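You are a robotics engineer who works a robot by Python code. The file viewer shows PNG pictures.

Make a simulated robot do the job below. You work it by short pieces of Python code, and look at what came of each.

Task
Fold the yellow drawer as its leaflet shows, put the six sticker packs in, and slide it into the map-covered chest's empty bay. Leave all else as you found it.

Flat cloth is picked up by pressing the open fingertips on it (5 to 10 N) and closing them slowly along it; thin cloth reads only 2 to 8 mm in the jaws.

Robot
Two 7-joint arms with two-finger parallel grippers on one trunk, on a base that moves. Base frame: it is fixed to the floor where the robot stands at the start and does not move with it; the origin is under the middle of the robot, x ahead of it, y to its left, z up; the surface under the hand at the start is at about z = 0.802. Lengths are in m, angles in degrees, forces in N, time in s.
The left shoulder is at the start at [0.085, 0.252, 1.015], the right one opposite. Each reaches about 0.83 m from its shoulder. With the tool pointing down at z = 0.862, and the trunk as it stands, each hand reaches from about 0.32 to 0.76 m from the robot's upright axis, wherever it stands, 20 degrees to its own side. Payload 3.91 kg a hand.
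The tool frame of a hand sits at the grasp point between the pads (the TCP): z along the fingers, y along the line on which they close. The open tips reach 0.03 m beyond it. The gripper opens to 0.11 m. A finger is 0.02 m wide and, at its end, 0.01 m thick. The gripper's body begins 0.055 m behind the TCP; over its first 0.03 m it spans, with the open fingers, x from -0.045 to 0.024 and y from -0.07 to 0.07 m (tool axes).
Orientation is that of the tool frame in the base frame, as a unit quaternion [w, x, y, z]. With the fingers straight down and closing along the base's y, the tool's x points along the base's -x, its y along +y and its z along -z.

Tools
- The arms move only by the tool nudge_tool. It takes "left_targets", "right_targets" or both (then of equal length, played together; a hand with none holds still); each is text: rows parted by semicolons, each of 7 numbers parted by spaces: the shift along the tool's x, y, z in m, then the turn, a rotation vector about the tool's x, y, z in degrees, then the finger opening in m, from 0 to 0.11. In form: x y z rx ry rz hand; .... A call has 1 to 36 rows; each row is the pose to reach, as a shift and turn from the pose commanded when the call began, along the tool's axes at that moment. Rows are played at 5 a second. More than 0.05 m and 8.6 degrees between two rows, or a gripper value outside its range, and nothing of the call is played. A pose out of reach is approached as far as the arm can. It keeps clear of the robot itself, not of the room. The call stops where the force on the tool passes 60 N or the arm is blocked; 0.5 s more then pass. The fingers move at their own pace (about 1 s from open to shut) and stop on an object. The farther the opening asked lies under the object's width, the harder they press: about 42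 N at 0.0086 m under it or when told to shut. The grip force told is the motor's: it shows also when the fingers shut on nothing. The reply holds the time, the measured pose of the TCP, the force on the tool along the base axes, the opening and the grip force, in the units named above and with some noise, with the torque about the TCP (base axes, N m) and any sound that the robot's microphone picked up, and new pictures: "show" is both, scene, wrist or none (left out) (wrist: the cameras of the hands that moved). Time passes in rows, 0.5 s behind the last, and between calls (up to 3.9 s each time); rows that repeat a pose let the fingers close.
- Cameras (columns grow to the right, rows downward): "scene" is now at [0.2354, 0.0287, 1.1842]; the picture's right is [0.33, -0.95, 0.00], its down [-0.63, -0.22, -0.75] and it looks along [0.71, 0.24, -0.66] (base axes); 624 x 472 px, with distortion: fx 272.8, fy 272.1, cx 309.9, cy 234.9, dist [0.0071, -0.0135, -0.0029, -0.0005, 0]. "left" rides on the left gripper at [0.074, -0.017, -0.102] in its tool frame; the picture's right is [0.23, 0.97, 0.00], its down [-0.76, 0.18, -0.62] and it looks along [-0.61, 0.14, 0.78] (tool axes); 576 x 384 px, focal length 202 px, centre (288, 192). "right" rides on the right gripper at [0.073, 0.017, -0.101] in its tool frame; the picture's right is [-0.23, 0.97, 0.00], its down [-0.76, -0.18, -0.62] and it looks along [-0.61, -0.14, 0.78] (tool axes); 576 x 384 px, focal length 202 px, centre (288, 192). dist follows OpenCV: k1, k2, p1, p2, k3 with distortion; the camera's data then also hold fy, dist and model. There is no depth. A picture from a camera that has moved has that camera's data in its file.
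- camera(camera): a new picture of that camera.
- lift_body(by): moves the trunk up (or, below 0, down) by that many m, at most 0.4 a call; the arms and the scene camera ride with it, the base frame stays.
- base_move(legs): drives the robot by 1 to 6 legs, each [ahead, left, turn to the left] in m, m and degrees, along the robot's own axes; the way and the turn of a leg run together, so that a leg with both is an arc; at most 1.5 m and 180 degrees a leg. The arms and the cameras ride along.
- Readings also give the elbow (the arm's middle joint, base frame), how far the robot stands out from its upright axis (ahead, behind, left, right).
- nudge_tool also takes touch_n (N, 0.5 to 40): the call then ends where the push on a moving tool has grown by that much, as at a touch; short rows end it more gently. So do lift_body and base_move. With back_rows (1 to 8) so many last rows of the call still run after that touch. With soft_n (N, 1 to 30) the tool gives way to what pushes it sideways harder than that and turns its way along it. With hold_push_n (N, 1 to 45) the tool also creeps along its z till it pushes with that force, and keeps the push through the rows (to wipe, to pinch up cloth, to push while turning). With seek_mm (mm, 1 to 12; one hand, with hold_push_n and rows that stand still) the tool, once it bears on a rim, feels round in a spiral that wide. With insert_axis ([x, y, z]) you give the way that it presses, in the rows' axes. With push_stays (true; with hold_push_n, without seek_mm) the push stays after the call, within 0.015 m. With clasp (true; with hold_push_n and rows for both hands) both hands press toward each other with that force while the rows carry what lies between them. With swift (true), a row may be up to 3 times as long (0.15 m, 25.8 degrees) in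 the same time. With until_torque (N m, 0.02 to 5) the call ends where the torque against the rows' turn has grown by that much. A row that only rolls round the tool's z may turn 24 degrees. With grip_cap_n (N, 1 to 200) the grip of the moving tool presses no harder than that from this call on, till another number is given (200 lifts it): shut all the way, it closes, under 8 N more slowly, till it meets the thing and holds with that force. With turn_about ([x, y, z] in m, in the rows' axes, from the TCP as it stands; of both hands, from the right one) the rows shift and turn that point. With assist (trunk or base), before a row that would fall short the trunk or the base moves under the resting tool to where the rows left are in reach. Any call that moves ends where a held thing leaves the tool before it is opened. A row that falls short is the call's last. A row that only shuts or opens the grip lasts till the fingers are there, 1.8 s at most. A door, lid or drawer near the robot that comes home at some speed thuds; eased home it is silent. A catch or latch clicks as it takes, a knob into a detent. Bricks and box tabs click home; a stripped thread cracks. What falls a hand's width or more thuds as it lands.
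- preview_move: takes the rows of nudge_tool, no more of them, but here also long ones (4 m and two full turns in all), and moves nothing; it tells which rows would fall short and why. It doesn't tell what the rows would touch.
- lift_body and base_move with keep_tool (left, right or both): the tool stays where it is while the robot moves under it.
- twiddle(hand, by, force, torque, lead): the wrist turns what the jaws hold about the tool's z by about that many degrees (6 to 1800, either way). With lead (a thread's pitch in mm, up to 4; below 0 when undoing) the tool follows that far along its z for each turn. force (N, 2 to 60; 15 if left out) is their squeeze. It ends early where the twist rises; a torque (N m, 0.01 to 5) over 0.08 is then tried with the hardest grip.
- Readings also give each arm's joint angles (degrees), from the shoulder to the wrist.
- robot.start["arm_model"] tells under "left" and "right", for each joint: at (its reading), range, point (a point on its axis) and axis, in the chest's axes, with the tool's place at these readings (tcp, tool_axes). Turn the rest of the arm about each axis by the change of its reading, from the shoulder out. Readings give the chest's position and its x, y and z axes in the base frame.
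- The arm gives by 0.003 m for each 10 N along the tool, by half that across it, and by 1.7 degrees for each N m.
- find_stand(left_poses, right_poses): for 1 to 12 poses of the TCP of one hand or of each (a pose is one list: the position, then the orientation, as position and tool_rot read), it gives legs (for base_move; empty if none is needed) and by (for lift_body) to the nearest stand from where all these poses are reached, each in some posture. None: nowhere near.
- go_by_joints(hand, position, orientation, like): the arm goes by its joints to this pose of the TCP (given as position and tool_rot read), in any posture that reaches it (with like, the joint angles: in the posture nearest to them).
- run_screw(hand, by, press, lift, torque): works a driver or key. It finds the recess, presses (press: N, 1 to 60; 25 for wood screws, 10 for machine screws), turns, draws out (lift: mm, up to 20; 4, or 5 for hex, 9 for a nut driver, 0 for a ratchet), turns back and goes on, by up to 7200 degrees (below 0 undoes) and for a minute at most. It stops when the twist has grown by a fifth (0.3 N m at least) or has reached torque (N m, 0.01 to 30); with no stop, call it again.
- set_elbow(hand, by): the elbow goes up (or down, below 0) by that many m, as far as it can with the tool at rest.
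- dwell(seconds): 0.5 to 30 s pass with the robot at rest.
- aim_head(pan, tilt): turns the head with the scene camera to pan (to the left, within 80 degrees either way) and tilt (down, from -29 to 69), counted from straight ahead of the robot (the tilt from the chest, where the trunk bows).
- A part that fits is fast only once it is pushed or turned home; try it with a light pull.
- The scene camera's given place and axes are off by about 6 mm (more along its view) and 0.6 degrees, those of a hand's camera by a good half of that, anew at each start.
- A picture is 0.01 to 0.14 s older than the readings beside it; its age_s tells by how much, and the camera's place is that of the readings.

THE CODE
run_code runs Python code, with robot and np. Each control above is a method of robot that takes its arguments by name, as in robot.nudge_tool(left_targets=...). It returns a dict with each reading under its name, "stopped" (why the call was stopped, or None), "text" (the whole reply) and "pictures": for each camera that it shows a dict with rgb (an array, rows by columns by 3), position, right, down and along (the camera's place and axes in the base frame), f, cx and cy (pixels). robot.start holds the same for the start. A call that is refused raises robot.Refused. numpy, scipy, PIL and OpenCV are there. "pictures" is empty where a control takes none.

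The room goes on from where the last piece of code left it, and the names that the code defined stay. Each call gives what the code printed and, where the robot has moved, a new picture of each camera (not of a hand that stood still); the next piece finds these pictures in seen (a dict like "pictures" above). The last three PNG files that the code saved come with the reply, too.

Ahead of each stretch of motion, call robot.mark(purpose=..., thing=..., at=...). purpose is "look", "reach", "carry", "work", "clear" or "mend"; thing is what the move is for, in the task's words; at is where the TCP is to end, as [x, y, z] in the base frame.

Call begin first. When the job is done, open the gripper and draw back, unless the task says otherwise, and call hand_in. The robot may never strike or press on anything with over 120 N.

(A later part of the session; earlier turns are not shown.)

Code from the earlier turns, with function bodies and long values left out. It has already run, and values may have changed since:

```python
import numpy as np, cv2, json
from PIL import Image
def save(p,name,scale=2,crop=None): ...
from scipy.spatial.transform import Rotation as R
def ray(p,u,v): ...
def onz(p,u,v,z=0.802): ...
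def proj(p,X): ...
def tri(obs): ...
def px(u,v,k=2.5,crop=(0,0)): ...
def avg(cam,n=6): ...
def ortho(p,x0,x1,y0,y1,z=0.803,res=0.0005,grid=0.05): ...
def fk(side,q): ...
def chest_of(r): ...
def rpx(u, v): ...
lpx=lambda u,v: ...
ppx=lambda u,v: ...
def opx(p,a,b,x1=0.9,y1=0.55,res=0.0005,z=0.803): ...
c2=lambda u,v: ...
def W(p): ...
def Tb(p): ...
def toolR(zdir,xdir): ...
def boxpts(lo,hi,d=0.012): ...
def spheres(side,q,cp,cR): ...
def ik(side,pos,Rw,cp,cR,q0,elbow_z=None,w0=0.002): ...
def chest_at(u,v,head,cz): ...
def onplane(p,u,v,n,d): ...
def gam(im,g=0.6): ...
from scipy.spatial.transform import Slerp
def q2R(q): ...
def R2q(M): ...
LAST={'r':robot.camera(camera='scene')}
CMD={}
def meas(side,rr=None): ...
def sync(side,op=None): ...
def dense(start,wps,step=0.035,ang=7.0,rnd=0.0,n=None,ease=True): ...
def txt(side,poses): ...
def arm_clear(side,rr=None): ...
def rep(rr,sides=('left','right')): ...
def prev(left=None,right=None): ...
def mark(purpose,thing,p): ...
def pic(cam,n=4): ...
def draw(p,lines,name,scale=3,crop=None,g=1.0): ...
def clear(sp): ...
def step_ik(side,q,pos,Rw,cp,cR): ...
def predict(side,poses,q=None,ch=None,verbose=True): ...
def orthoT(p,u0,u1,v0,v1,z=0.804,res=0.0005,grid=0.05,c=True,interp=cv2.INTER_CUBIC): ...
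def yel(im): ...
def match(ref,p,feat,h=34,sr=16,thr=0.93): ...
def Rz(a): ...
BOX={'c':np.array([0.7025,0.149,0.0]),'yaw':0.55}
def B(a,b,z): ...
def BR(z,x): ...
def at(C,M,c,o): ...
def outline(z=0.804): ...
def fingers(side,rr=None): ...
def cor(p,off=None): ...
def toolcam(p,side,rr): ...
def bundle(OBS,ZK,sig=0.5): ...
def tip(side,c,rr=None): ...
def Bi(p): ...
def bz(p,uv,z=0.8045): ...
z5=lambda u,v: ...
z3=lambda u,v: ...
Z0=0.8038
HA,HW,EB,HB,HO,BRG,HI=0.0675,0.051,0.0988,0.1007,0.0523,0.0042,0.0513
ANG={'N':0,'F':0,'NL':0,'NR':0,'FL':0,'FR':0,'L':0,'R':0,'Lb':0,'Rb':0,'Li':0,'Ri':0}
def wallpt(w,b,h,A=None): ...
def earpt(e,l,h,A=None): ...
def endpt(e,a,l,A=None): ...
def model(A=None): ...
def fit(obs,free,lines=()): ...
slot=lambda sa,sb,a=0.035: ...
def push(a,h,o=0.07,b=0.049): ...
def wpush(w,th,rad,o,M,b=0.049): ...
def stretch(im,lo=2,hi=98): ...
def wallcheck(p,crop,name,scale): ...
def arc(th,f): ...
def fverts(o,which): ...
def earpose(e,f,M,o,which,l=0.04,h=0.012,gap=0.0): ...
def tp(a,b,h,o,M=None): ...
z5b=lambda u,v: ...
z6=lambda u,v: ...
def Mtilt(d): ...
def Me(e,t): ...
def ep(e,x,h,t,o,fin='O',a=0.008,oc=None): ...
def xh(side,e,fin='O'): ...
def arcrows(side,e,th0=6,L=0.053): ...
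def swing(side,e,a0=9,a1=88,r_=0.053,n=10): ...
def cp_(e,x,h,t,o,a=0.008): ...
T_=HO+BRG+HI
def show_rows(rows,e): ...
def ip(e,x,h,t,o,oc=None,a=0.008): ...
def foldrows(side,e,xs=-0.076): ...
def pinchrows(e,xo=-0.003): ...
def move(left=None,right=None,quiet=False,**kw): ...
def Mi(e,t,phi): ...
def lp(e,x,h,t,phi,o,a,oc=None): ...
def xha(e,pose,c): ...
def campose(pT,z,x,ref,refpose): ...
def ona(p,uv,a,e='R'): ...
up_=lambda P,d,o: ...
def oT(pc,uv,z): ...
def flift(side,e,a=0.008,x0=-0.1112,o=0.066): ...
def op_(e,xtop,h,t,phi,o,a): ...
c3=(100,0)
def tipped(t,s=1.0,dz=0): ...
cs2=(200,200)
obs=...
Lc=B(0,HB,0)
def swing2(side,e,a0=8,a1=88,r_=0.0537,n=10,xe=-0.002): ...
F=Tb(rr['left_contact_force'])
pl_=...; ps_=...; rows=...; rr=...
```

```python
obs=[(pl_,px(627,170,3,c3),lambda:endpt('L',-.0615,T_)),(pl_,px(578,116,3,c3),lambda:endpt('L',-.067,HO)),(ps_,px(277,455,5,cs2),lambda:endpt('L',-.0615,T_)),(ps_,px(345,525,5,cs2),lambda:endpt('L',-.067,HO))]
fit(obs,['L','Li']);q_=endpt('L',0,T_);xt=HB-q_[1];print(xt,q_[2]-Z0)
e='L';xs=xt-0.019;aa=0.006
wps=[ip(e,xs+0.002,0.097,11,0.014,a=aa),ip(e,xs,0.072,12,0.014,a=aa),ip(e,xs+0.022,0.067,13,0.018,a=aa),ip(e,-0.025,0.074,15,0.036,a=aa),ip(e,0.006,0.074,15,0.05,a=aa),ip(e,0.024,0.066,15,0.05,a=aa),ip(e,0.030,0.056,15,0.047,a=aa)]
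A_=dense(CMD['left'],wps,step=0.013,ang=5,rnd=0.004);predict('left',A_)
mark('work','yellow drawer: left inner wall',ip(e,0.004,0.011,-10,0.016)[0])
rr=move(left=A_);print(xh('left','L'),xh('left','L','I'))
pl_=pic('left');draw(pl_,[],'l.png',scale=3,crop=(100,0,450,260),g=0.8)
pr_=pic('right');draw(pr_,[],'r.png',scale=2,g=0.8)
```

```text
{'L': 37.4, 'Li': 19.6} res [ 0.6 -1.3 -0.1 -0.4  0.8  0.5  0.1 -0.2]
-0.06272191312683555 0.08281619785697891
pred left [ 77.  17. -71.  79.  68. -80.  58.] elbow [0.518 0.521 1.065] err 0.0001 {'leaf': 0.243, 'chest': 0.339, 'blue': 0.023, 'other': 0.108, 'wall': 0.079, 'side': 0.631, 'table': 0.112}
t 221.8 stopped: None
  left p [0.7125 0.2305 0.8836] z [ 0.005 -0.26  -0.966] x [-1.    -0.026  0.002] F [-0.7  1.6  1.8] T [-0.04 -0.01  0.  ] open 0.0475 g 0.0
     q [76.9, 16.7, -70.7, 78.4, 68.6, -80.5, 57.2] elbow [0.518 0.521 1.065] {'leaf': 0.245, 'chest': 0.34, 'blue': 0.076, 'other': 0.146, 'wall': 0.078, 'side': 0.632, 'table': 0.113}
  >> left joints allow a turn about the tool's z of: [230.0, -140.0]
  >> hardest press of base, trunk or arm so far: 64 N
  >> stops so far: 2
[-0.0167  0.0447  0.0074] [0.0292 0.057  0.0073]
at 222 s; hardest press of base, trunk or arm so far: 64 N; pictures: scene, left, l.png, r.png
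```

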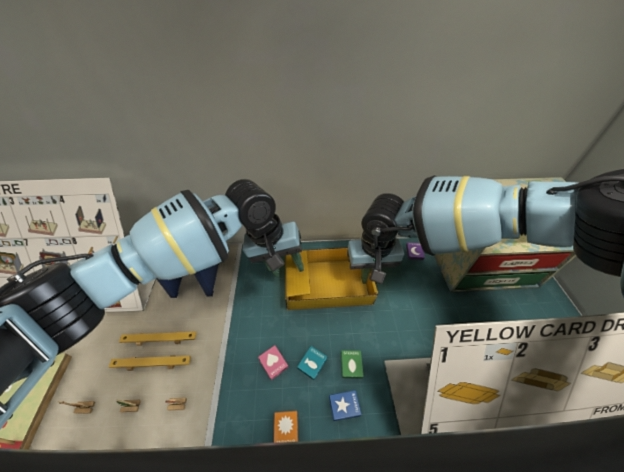

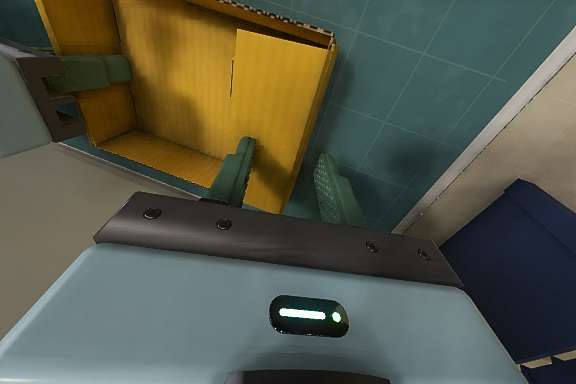

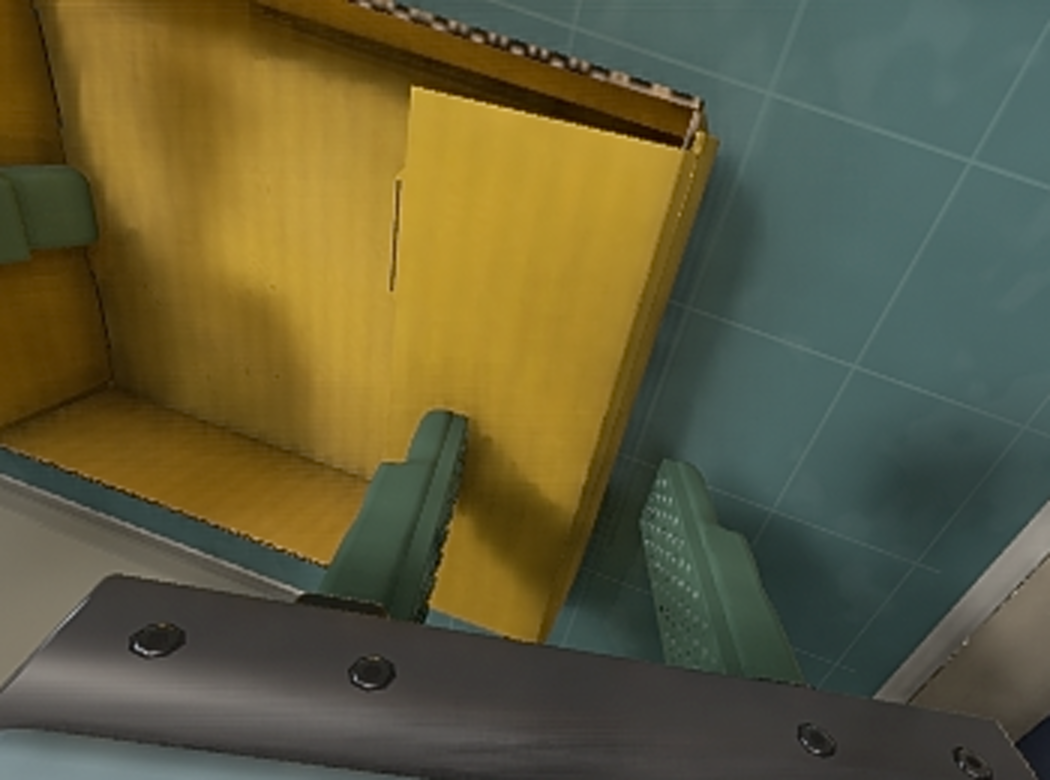

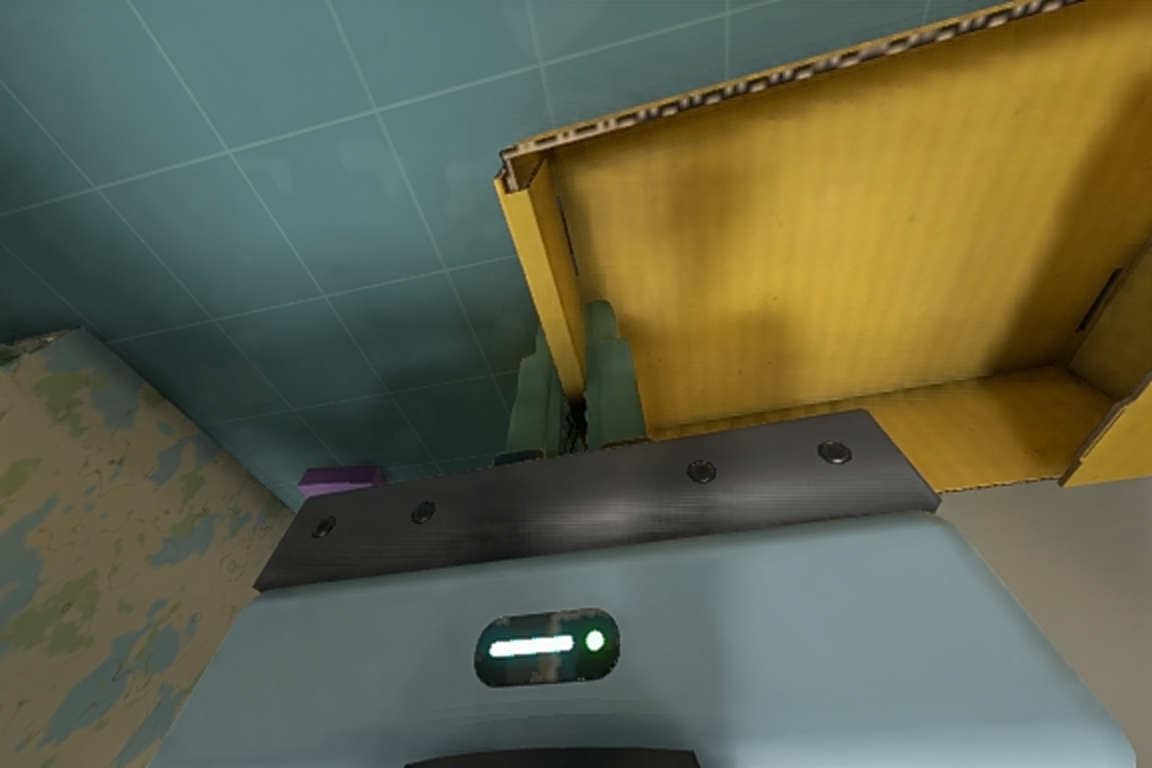

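```python
pc=cor(pl_)
for nm,uv,h in[('outer top',(699,135),.0523),('outer top',(541,640),.0523),('outer foot',(719,142),-0.0005),('outer foot',(553,625),-0.0005),('near top',(703,102),.0515)]:
    q=Bi(oT(pc,px(*uv,3,c3),Z0+h));print(nm,'a %.4f x %.4f'%(q[0],HB-q[1]))
e='L';aa=0.006
wps=[ip(e,0.031,0.045,12,0.040,a=aa),ip(e,0.028,0.035,7,0.0345,a=aa),ip(e,0.021,0.026,1,0.027,a=aa),ip(e,0.014,0.019,-5,0.0225,a=aa),ip(e,0.008,0.014,-9,0.019,a=aa),ip(e,0.0035,0.011,-10,0.016,a=aa)]
B_=dense(CMD['left'],wps,step=0.006,ang=4,rnd=0.002,ease=False)
for p,M,o in B_:
    O=xha('L',(p,M),(0,o/2,0.03));I=xha('L',(p,M),(0,-o/2,0.03));t=np.arcsin(-M[1,2]);print(O[:2],I[:2],round(o,4),'O at top %.4f'%(O[0]-(0.053-O[1])*np.tan(t)))
predict('left',B_);
```

```text
outer top a -0.0679 x -0.0012
outer top a 0.0649 x -0.0004
outer foot a -0.0679 x -0.0028
outer foot a 0.1046 x 0.0007
near top a -0.0726 x -0.0001
[-0.0114  0.0399] [0.0306 0.0498] 0.0431 O at top -0.0145
[-0.008   0.0358] [0.0305 0.0434] 0.0392 O at top -0.0114
[-0.0066  0.0315] [0.0282 0.0361] 0.0351 O at top -0.0094
[-0.0061  0.028 ] [0.0242 0.0299] 0.0304 O at top -0.0077
[-0.0065  0.0247] [0.0196 0.0246] 0.0261 O at top -0.0064
[-0.0081  0.0217] [0.0151 0.0201] 0.0233 O at top -0.0059
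[-0.0101  0.0181] [0.0097 0.0154] 0.02 O at top -0.0053
[-0.0123  0.0138] [0.0035 0.011 ] 0.016 O at top -0.0054
pred left [ 81.   3. -83.  63.  60. -92.  61.] elbow [0.533 0.442 1.08 ] err 0.0 {'leaf': 0.223, 'chest': 0.3, 'blue': 0.081, 'other': 0.152, 'wall': 0.077, 'side': 0.592, 'table': 0.08}
at 222 s; hardest press of base, trunk or arm so far: 64 N; pictures: none, as the robot has not moved
```

```python
rr=move(left=B_,touch_n=18);print(xh('left','L'),xh('left','L','I'));rep(rr,['right'])
pl_=pic('left',6);draw(pl_,[],'l.png',scale=6,crop=(200,10,360,190),g=0.7)
pr_=pic('right');draw(pr_,[],'r.png',scale=5,crop=(420,60,576,260),g=0.6)
```

```text
t 224.1 stopped: None
  left p [0.7105 0.228  0.8476] z [-0.006  0.164 -0.986] x [-1.    -0.026  0.001] F [-0.4 -3.6  2.5] T [-0.09 -0.   -0.01] open 0.0165 g 1.4
     q [81.1, 3.7, -81.6, 63.2, 59.8, -92.5, 60.5] elbow [0.532 0.445 1.08 ] {'leaf': 0.225, 'chest': 0.301, 'blue': 0.107, 'other': 0.205, 'wall': 0.077, 'side': 0.593, 'table': 0.083}
  >> left joints allow a turn about the tool's z of: [230.0, -140.0]
  >> hardest press of base, trunk or arm so far: 64 N
  >> stops so far: 2
[-0.0121  0.0156  0.0054] [0.0041 0.0129 0.0053]
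t 224.1 stopped: None
  right p [0.7073 0.0316 0.8367] z [ 0.004 -0.002 -1.   ] x [-1.    -0.022 -0.004] F [ 0.5 -1.4  6.1] T [-0.03  0.29  0.12] open 0.0057 g 42.1
     q [100.9, 26.4, -115.9, 82.0, -91.7, 61.2, -124.0] elbow [ 0.536 -0.175  1.175] {'leaf': 0.056, 'chest': 0.067, 'blue': 0.289, 'other': 0.442, 'wall': 0.082, 'side': 0.222, 'table': 0.079}
  >> left joints allow a turn about the tool's z of: [230.0, -140.0]
  >> hardest press of base, trunk or arm so far: 64 N
  >> stops so far: 2
at 224 s; hardest press of base, trunk or arm so far: 64 N; pictures: scene, left, l.png, r.png
```

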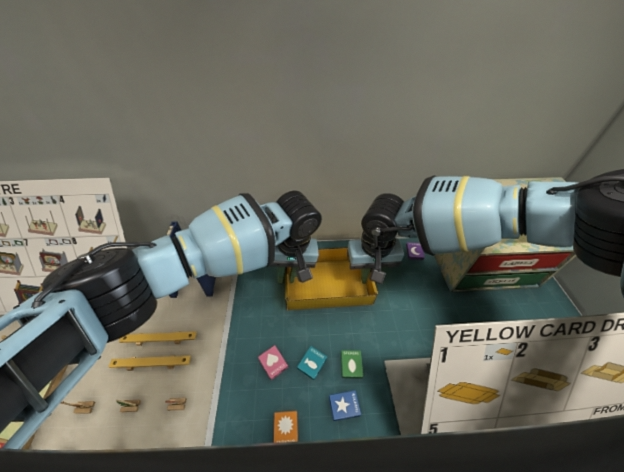

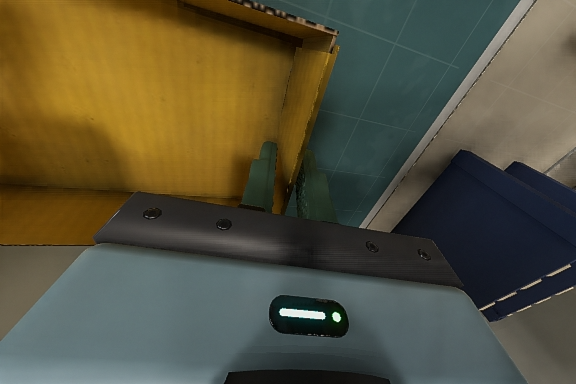

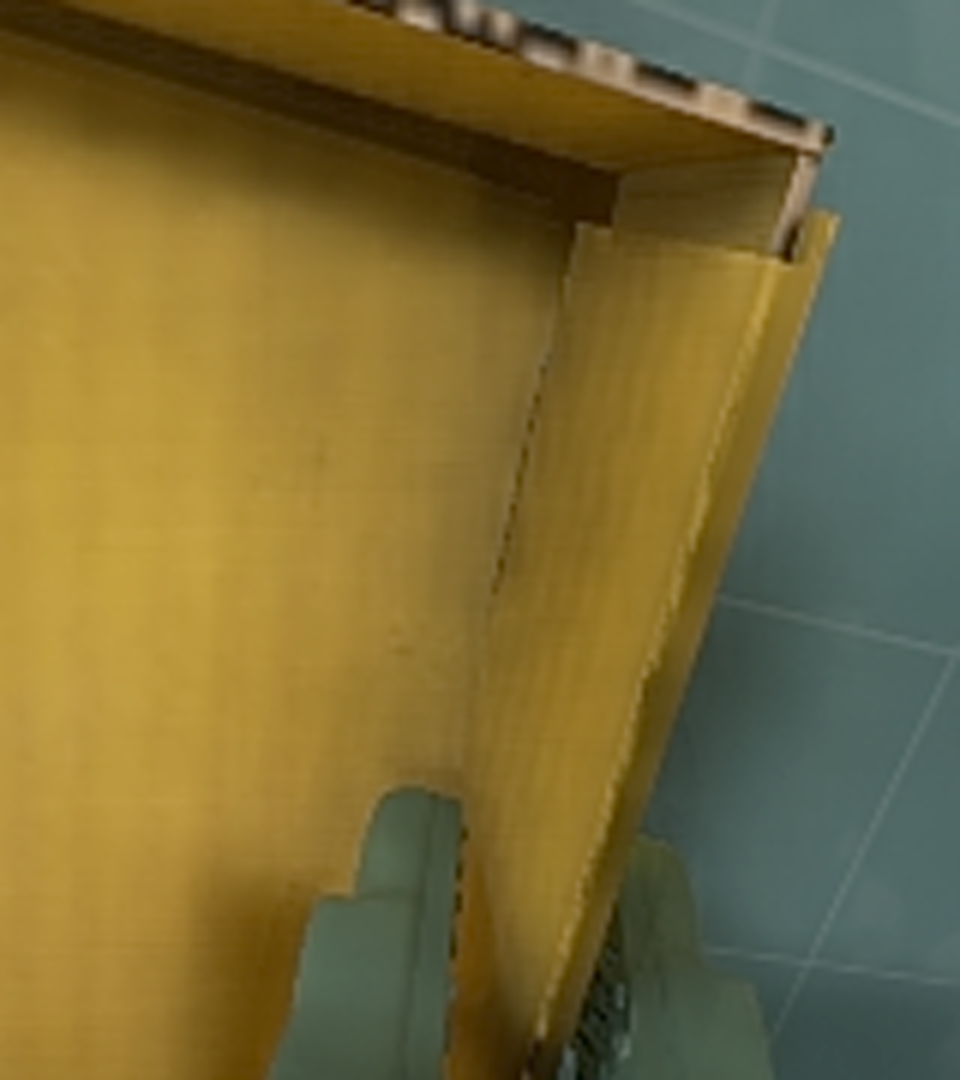

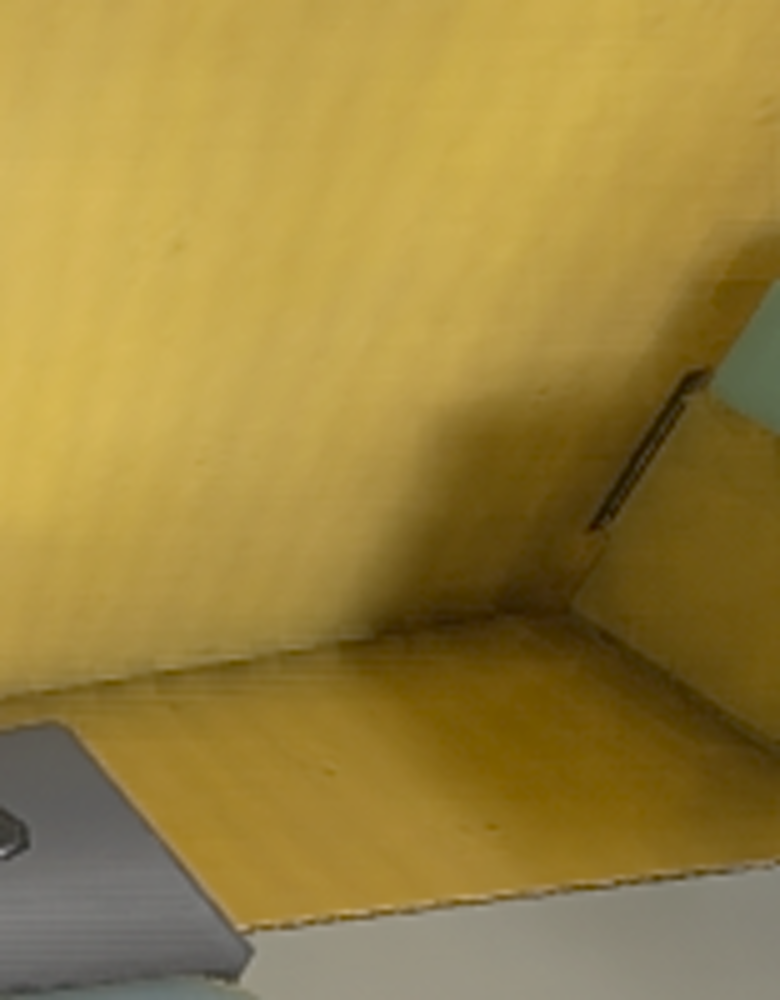

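```python
g=lp('L',0.0018,0.010,-10,48.5,0.016,0.041)
rows=dense(CMD['left'],[lp('L',0.0022,0.008,-10,16,0.016,0.014),lp('L',0.002,0.010,-10,32,0.016,0.03),g],step=0.012,ang=5)
q_,sps,mn=predict('left',rows);prev(left=rows)
cp,cR=chest_of(LAST['r']);spR=spheres('right',LAST['r']['right_joint angles'],cp,cR)
print('arm to arm',min((np.linalg.norm(s_[7:,None,:3]-spR[None,7:,:3],axis=2)-s_[7:,None,3]-spR[None,7:,3]).min() for s_ in sps))
```

```text
pred left [ 79.  12. -99.  87.  13. -82.  90.] elbow [0.52  0.491 1.059] err 0.0001 {'leaf': 0.177, 'chest': 0.3, 'blue': 0.1, 'other': 0.167, 'wall': 0.079, 'side': 0.592, 'table': 0.024}
every row is in reach
arm to arm 0.021285120201332386
at 224 s; hardest press of base, trunk or arm so far: 64 N; pictures: scene
```

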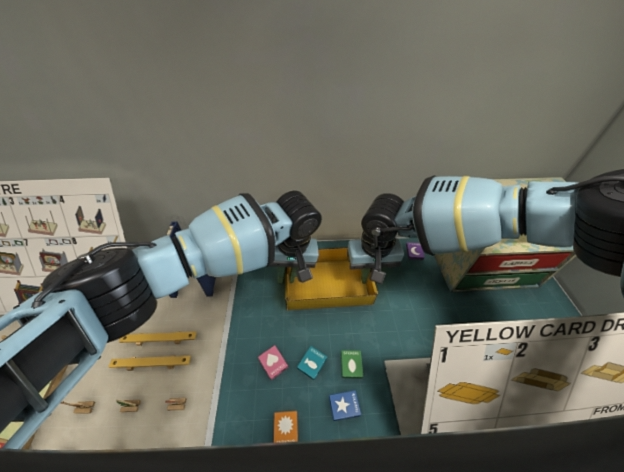

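```python
mark('work','yellow drawer: left inner wall tabs',g[0]-[0,0,0.008])
rr=move(left=rows);pm=meas('left');print('edge',xha('L',pm,(0.024,0,-0.055)),'tip',xha('L',pm,(0.01,-0.008,0.03)))
pr0_=pic('right',2);draw(pr0_,[],'r0.png',scale=5,crop=(420,60,576,260),g=0.6)
if not rr['stopped']:
    p,M,o=CMD['left'];E0=p+M@np.array([0.024,0,-0.055])
    rows=[at(E0+[0,0,-dz],Mi('L',-10,ph),(0.024,0,-0.055),o) for dz,ph in zip(np.linspace(0.003,0.017,8),np.linspace(48.5,50,8))]
    rr=move(left=rows,touch_n=20);pm=meas('left');print('edge',xha('L',pm,(0.024,0,-0.055)),'tip',xha('L',pm,(0.01,-0.008,0.03)))
pr_=pic('right');draw(pr_,[],'r.png',scale=5,crop=(420,60,576,260),g=0.6)
pl_=pic('left');draw(pl_,[],'l.png',scale=2,g=0.6)
```

```text
t 227.2 stopped: None
  left p [0.7303 0.2308 0.8435] z [ 0.743  0.13  -0.656] x [-0.668  0.109 -0.736] F [-1.7 -2.1 -0.8] T [-0.07  0.07 -0.05] open 0.0164 g 1.5
     q [79.6, 11.9, -100.3, 87.8, 13.5, -81.3, 90.4] elbow [0.525 0.491 1.064] {'leaf': 0.177, 'chest': 0.305, 'blue': 0.1, 'other': 0.168, 'wall': 0.126, 'side': 0.597, 'table': 0.025}
  >> left joints allow a turn about the tool's z of: [300.0, -130.0]
  >> hardest press of base, trunk or arm so far: 64 N
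  >> stops so far: 2
edge [ 0.0015  0.0581 -0.0318] tip [0.0021 0.0113 0.041 ]
(synced left, off 0.0104, F 4.4)
t 229.8 stopped: stopped in row 8 (left hand): the force on the tool changed by as much as was asked; the commanded pose now lies on the row's line, as far along as the tool got
  left p [0.7307 0.2298 0.837 ] z [ 0.747  0.129 -0.652] x [-0.665  0.114 -0.738] F [ 0.5 -3.3  2.9] T [0.05 0.18 0.14] open 0.0164 g 0.1
     q [78.7, 11.6, -100.1, 86.5, 12.4, -80.6, 90.0] elbow [0.521 0.491 1.058] {'leaf': 0.18, 'chest': 0.305, 'blue': 0.098, 'other': 0.168, 'wall': 0.125, 'side': 0.597, 'table': 0.018}
  >> left joints allow a turn about the tool's z of: [300.0, -130.0]
  >> heard: click, click
  >> hardest press of base, trunk or arm so far: 64 N
  >> stops so far: 2
  >> stopped in row 8 (left hand): the force on the tool changed by as much as was asked; the commanded pose now lies on the row's line, as far along as the tool got
edge [ 0.0023  0.0514 -0.0315] tip [0.003  0.0049 0.0415]
at 230 s; hardest press of base, trunk or arm so far: 64 N; pictures: scene, left, r0.png, r.png, l.png
```

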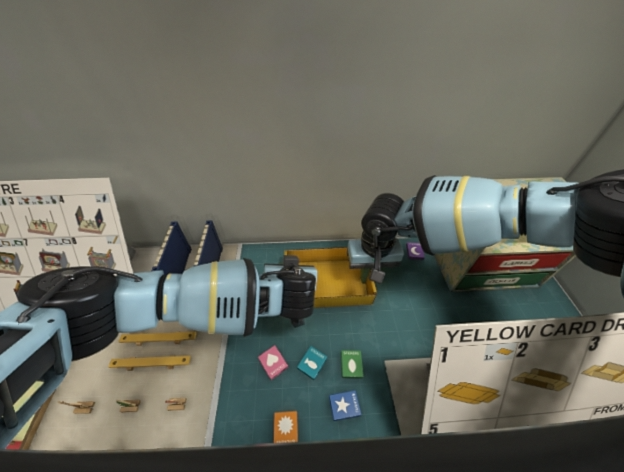

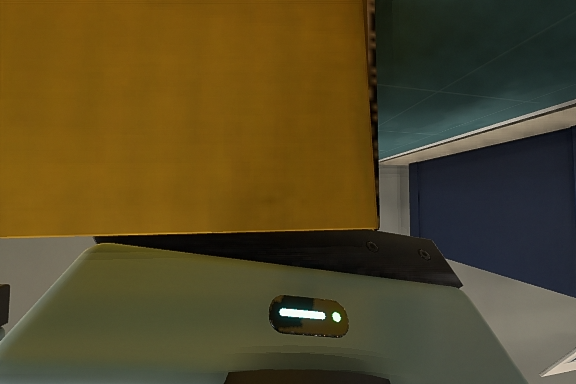

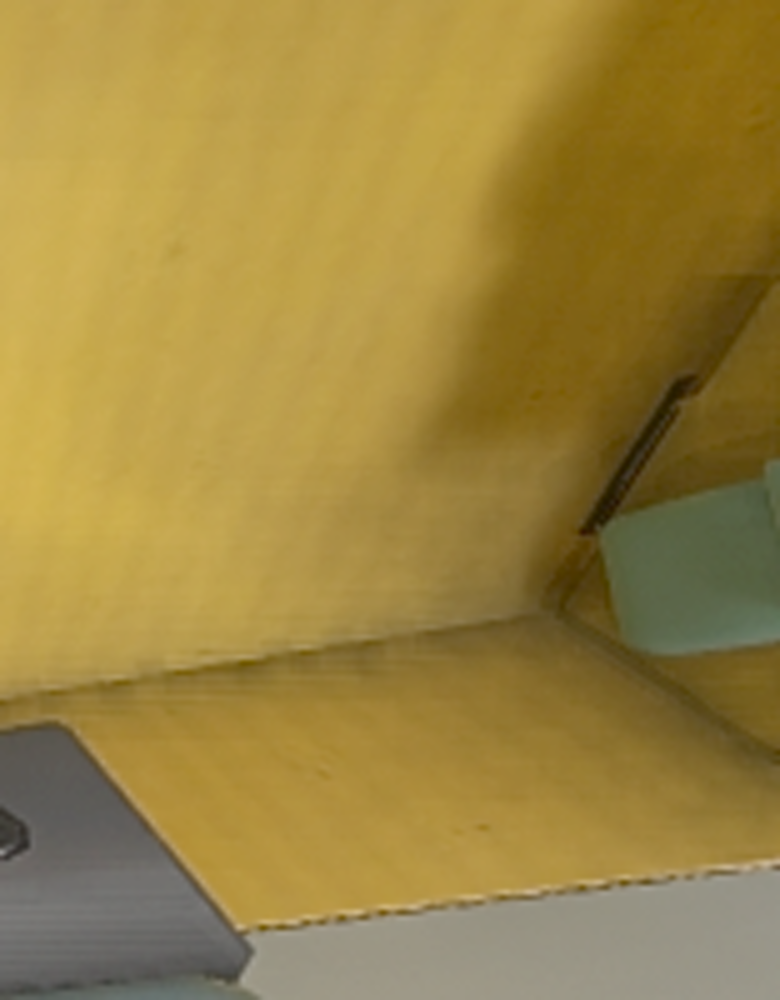

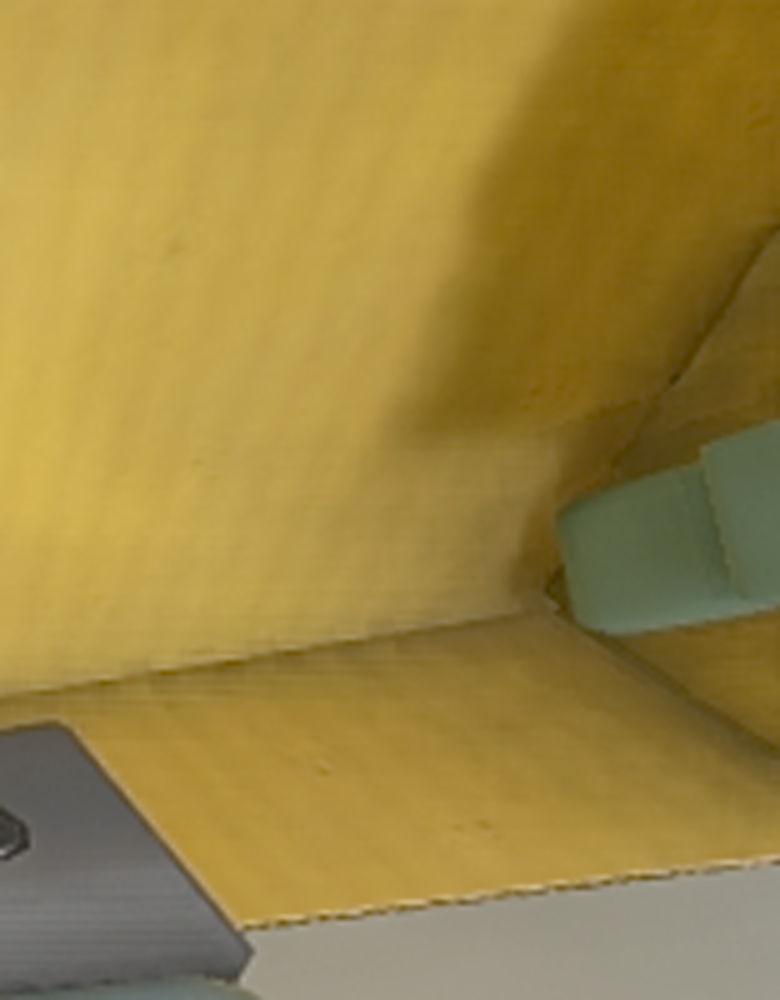

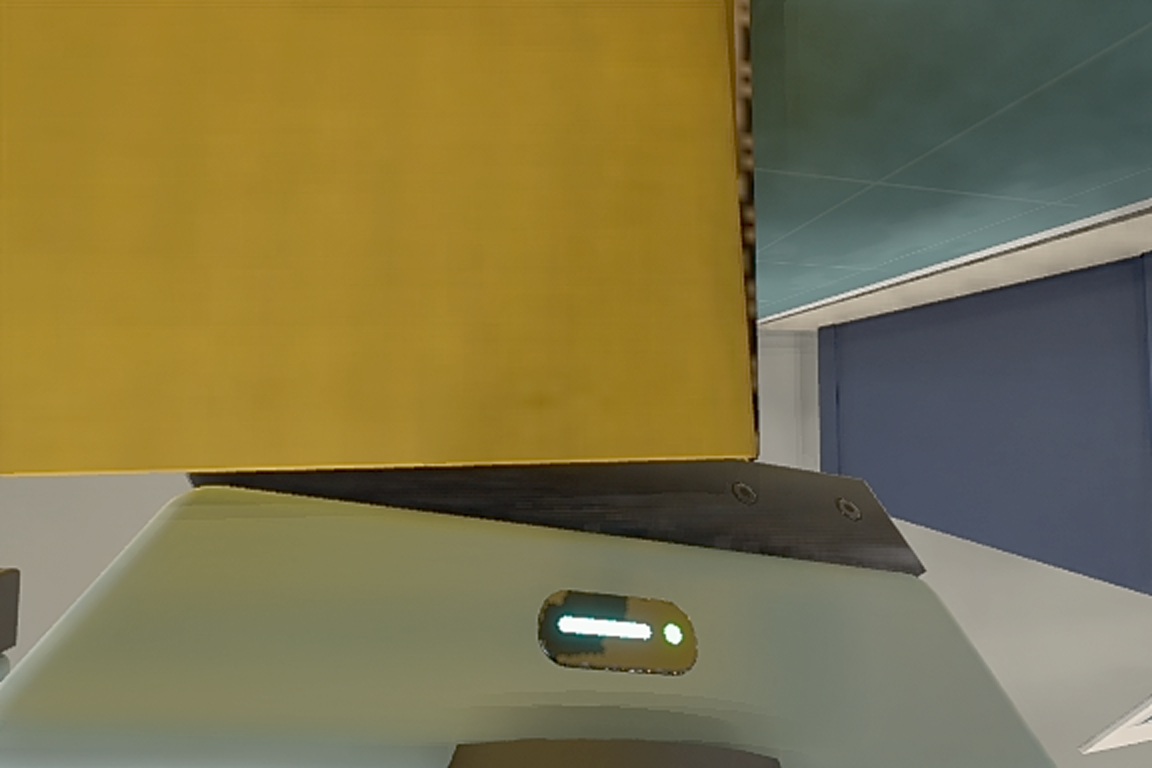

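```python
ps_=pic('scene',8)
im=orthoT(ps_,0.36,0.58,0.04,0.32,z=0.8145,res=0.00028,grid=0.02);save(im,'o1.png') if 'save' in globals() else None
im=orthoT(ps_,0.66,0.86,-0.22,0.0,z=0.8145,res=0.00025,grid=0.02);save(im,'o2.png')
draw(ps_,[],'s.png',scale=4,crop=(400,280,624,450),g=0.9)
```

```text
at 230 s; hardest press of base, trunk or arm so far: 64 N; pictures: o2.png, s.png
```

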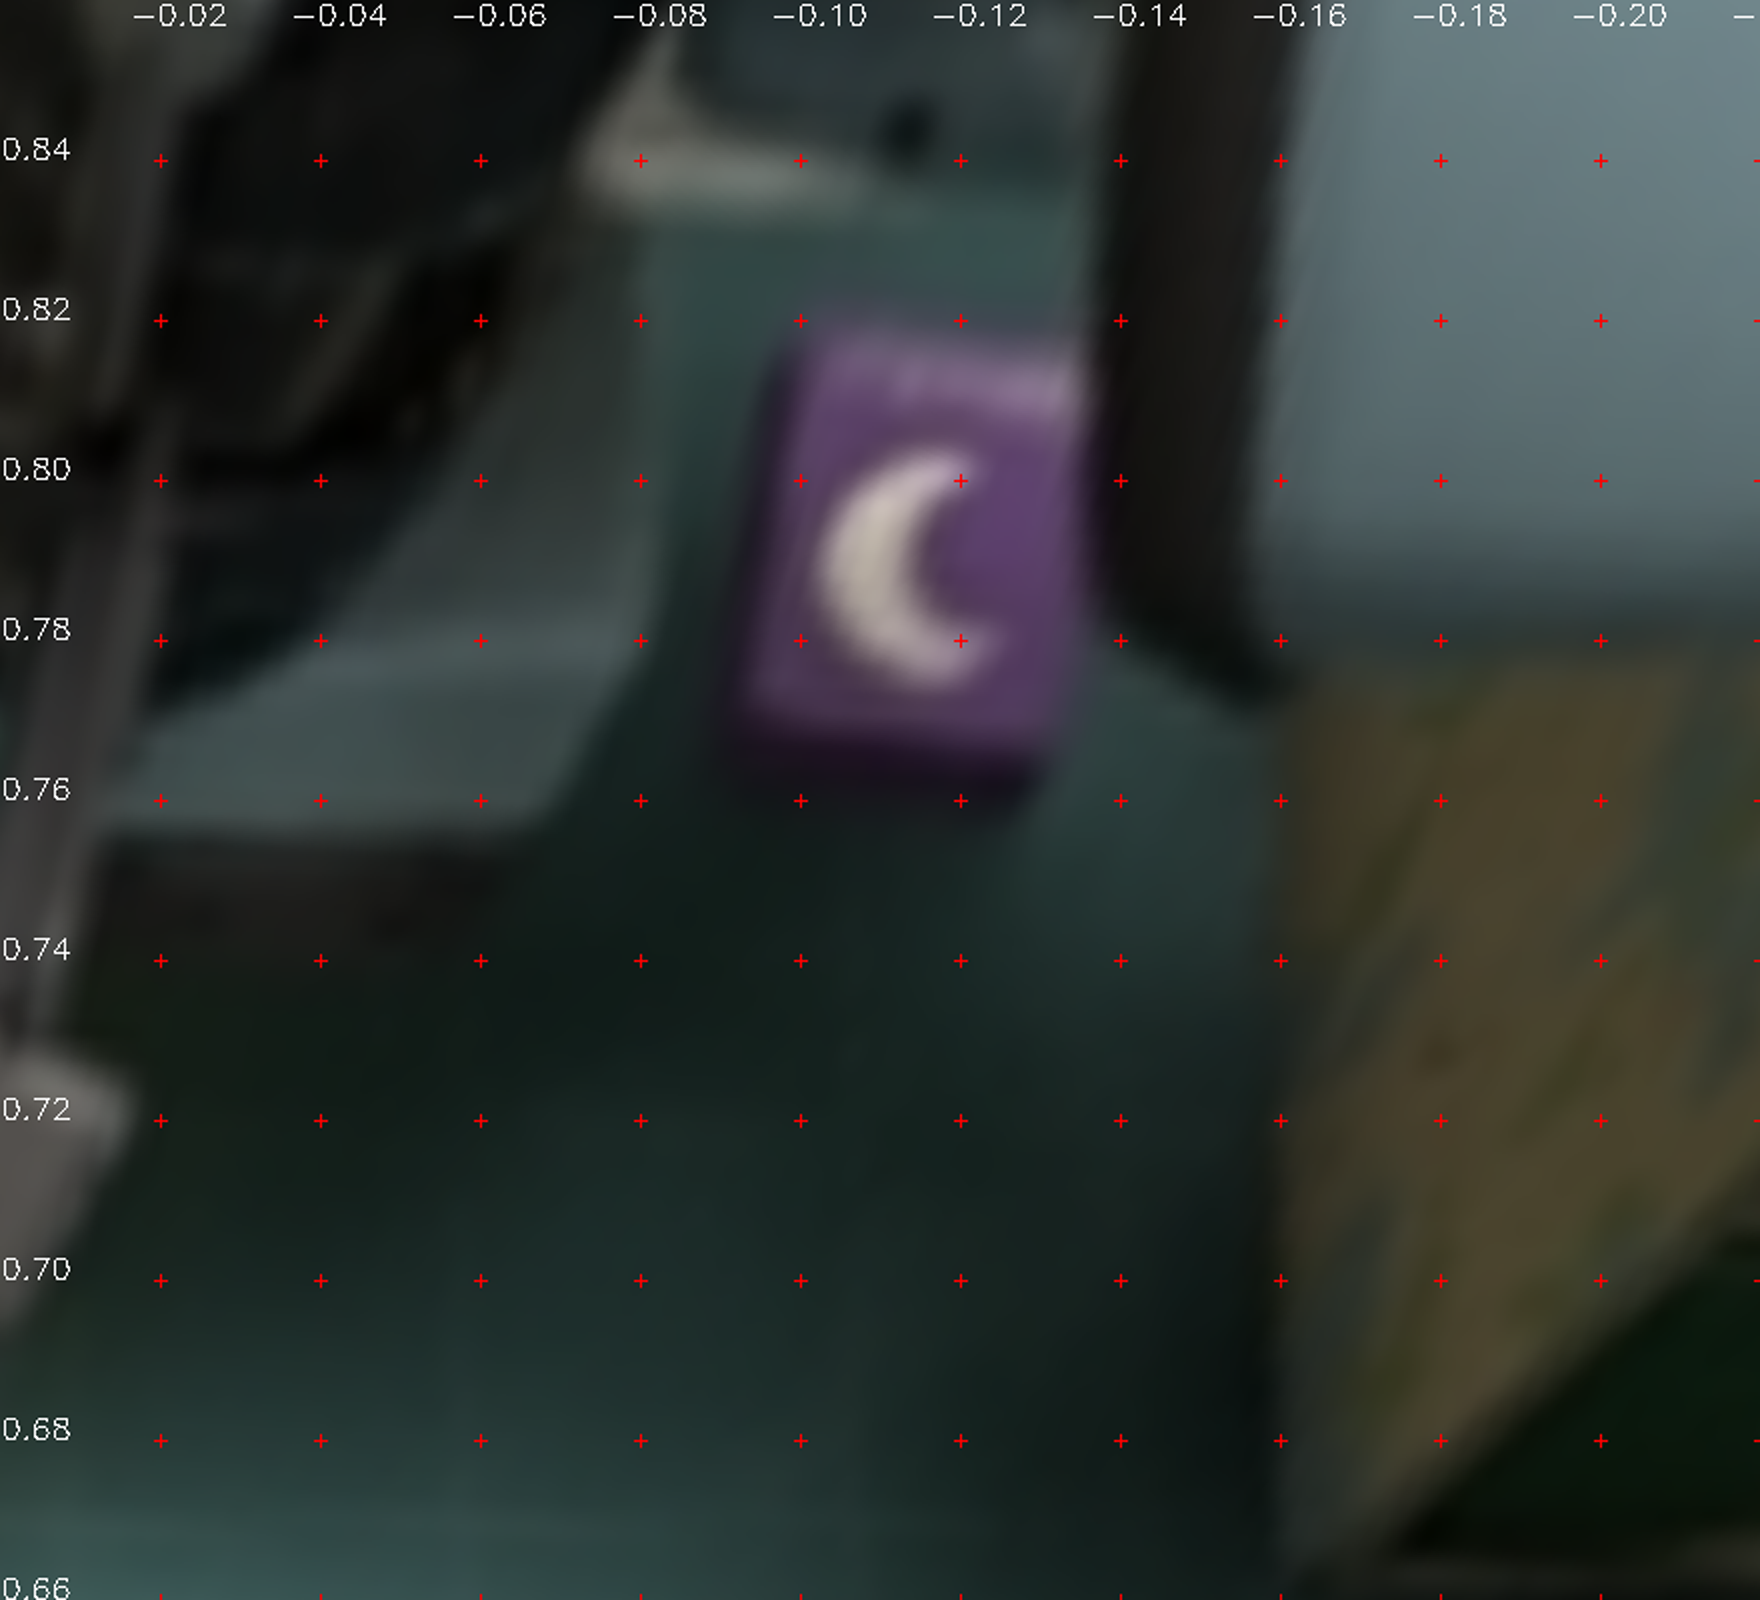

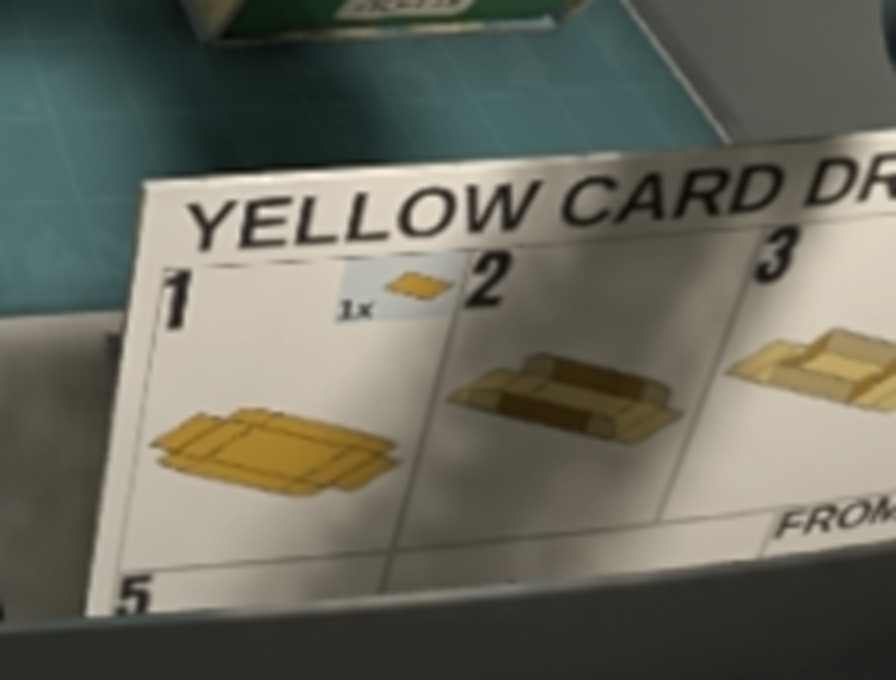

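```python
im=orthoT(ps_,0.36,0.58,0.04,0.32,z=0.8145,res=0.00028,grid=0.02);Image.fromarray(im).save('o1.png')
p0=robot.start['pictures']['scene'];print(p0['rgb'].shape)
Image.fromarray(cv2.resize(p0['rgb'],None,fx=2,fy=2,interpolation=cv2.INTER_CUBIC)).save('s0.png')
import os;print([f for f in os.listdir('.') if f.endswith('.png')])
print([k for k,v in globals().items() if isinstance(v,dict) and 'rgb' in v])
```

```text
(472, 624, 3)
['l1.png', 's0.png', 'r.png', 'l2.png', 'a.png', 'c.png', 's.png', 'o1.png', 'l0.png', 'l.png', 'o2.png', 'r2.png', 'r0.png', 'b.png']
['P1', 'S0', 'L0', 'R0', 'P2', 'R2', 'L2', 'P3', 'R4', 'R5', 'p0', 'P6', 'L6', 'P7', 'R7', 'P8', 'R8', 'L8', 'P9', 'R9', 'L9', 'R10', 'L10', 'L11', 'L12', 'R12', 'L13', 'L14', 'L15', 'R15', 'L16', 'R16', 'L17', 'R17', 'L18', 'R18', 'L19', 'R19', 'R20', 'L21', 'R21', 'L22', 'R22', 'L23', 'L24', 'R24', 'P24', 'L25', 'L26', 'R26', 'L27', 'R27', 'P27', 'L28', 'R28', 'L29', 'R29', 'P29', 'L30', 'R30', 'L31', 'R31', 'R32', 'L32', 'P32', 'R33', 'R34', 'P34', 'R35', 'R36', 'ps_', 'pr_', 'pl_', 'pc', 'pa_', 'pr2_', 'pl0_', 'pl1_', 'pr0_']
at 230 s; hardest press of base, trunk or arm so far: 64 N; pictures: o1.png, s0.png
```

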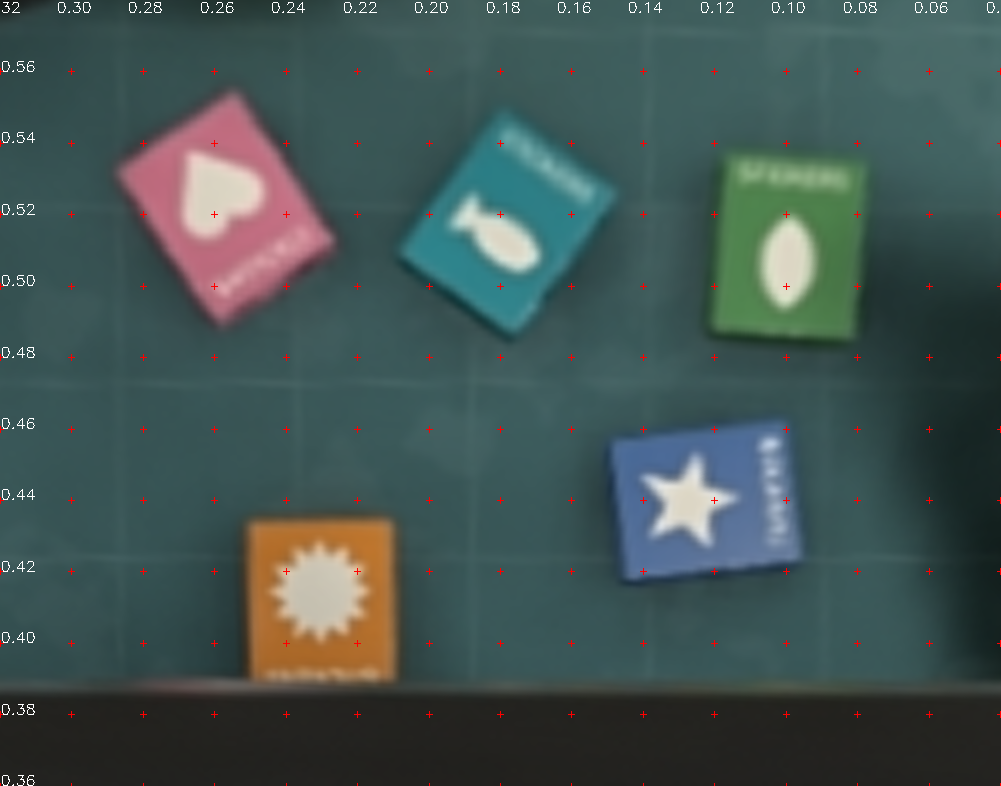

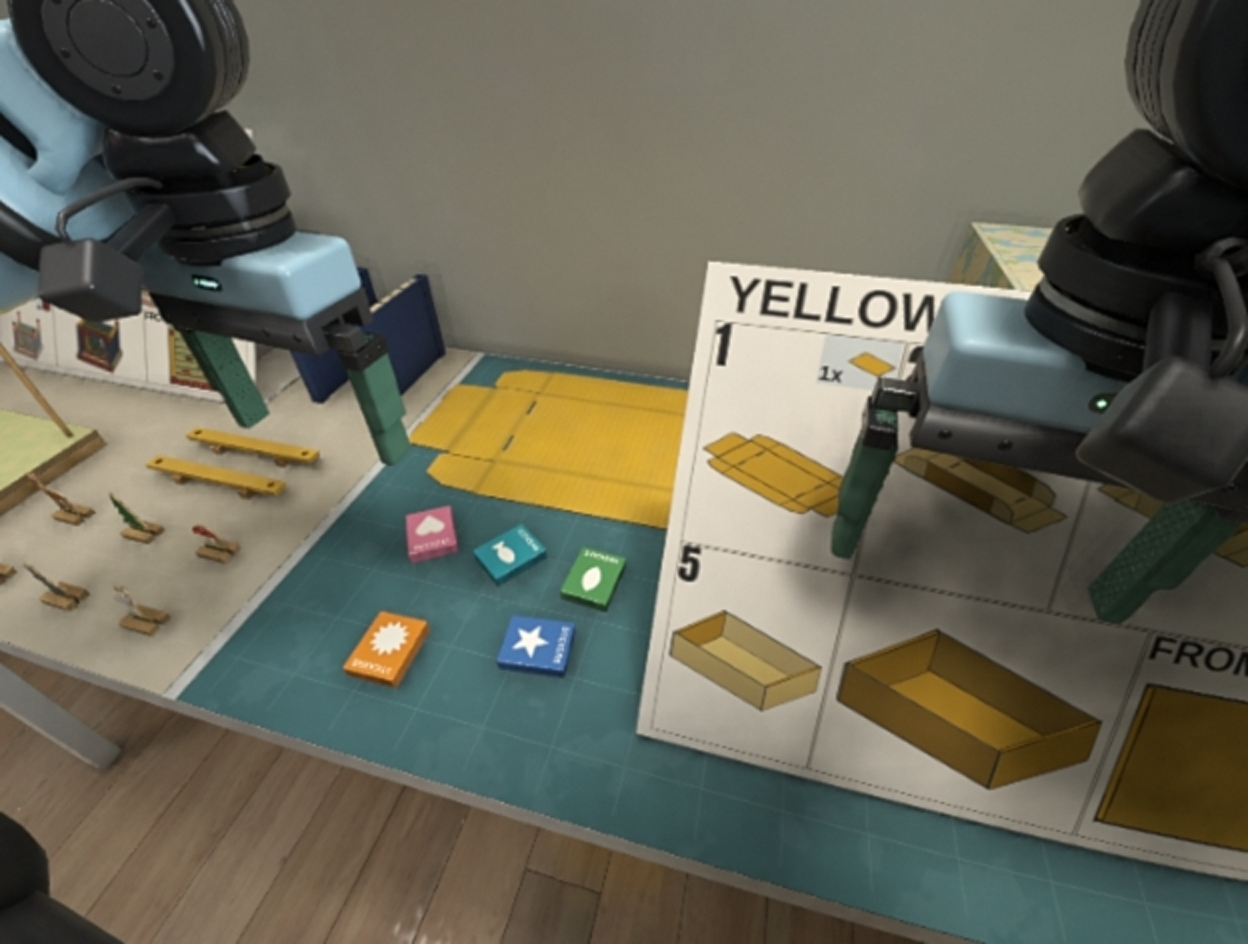

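```python
PK={'pink':(0.5219,0.2566,34.1,0.04),'teal':(0.5176,0.1778,-35.3,0.04),'green':(0.5111,0.0990,-3.6,0.04),'star':(0.4400,0.1223,6.2,0.05),'orange':(0.409,0.2298,1.0,0.04)}
def Mv(yaw,phi=0): return Rz(yaw)@toolR([0,0,-1],[-1,0,0])@R.from_rotvec([0,-np.radians(phi),0]).as_matrix()
def gp(u,v,z,yaw,o,phi=0):
    M=Mv(yaw,phi);return at([u,v,z+0.01*abs(np.sin(np.radians(phi)))],M,(0,0,0.03),o)
sync('left',0.016)
up1=gp(0.66,0.23,0.90,0,0.03)
for n,(u,v,y,w) in PK.items():
    for phi in (0,-15,-30):
        ps=[up1,gp(u,v,0.88,y,0.06,phi),gp(u,v,0.8055,y,0.06,phi)]
        t=robot.preview_move(left_targets=txt('left',ps))['text']
        print(n,phi,t[:230])
        if t.startswith('every'): break
```

```text
pink 0 every row is in reach
teal 0 every row is in reach
green 0 every row is in reach
star 0 every row is in reach
orange 0 every row is in reach
at 230 s; hardest press of base, trunk or arm so far: 64 N; pictures: scene
```

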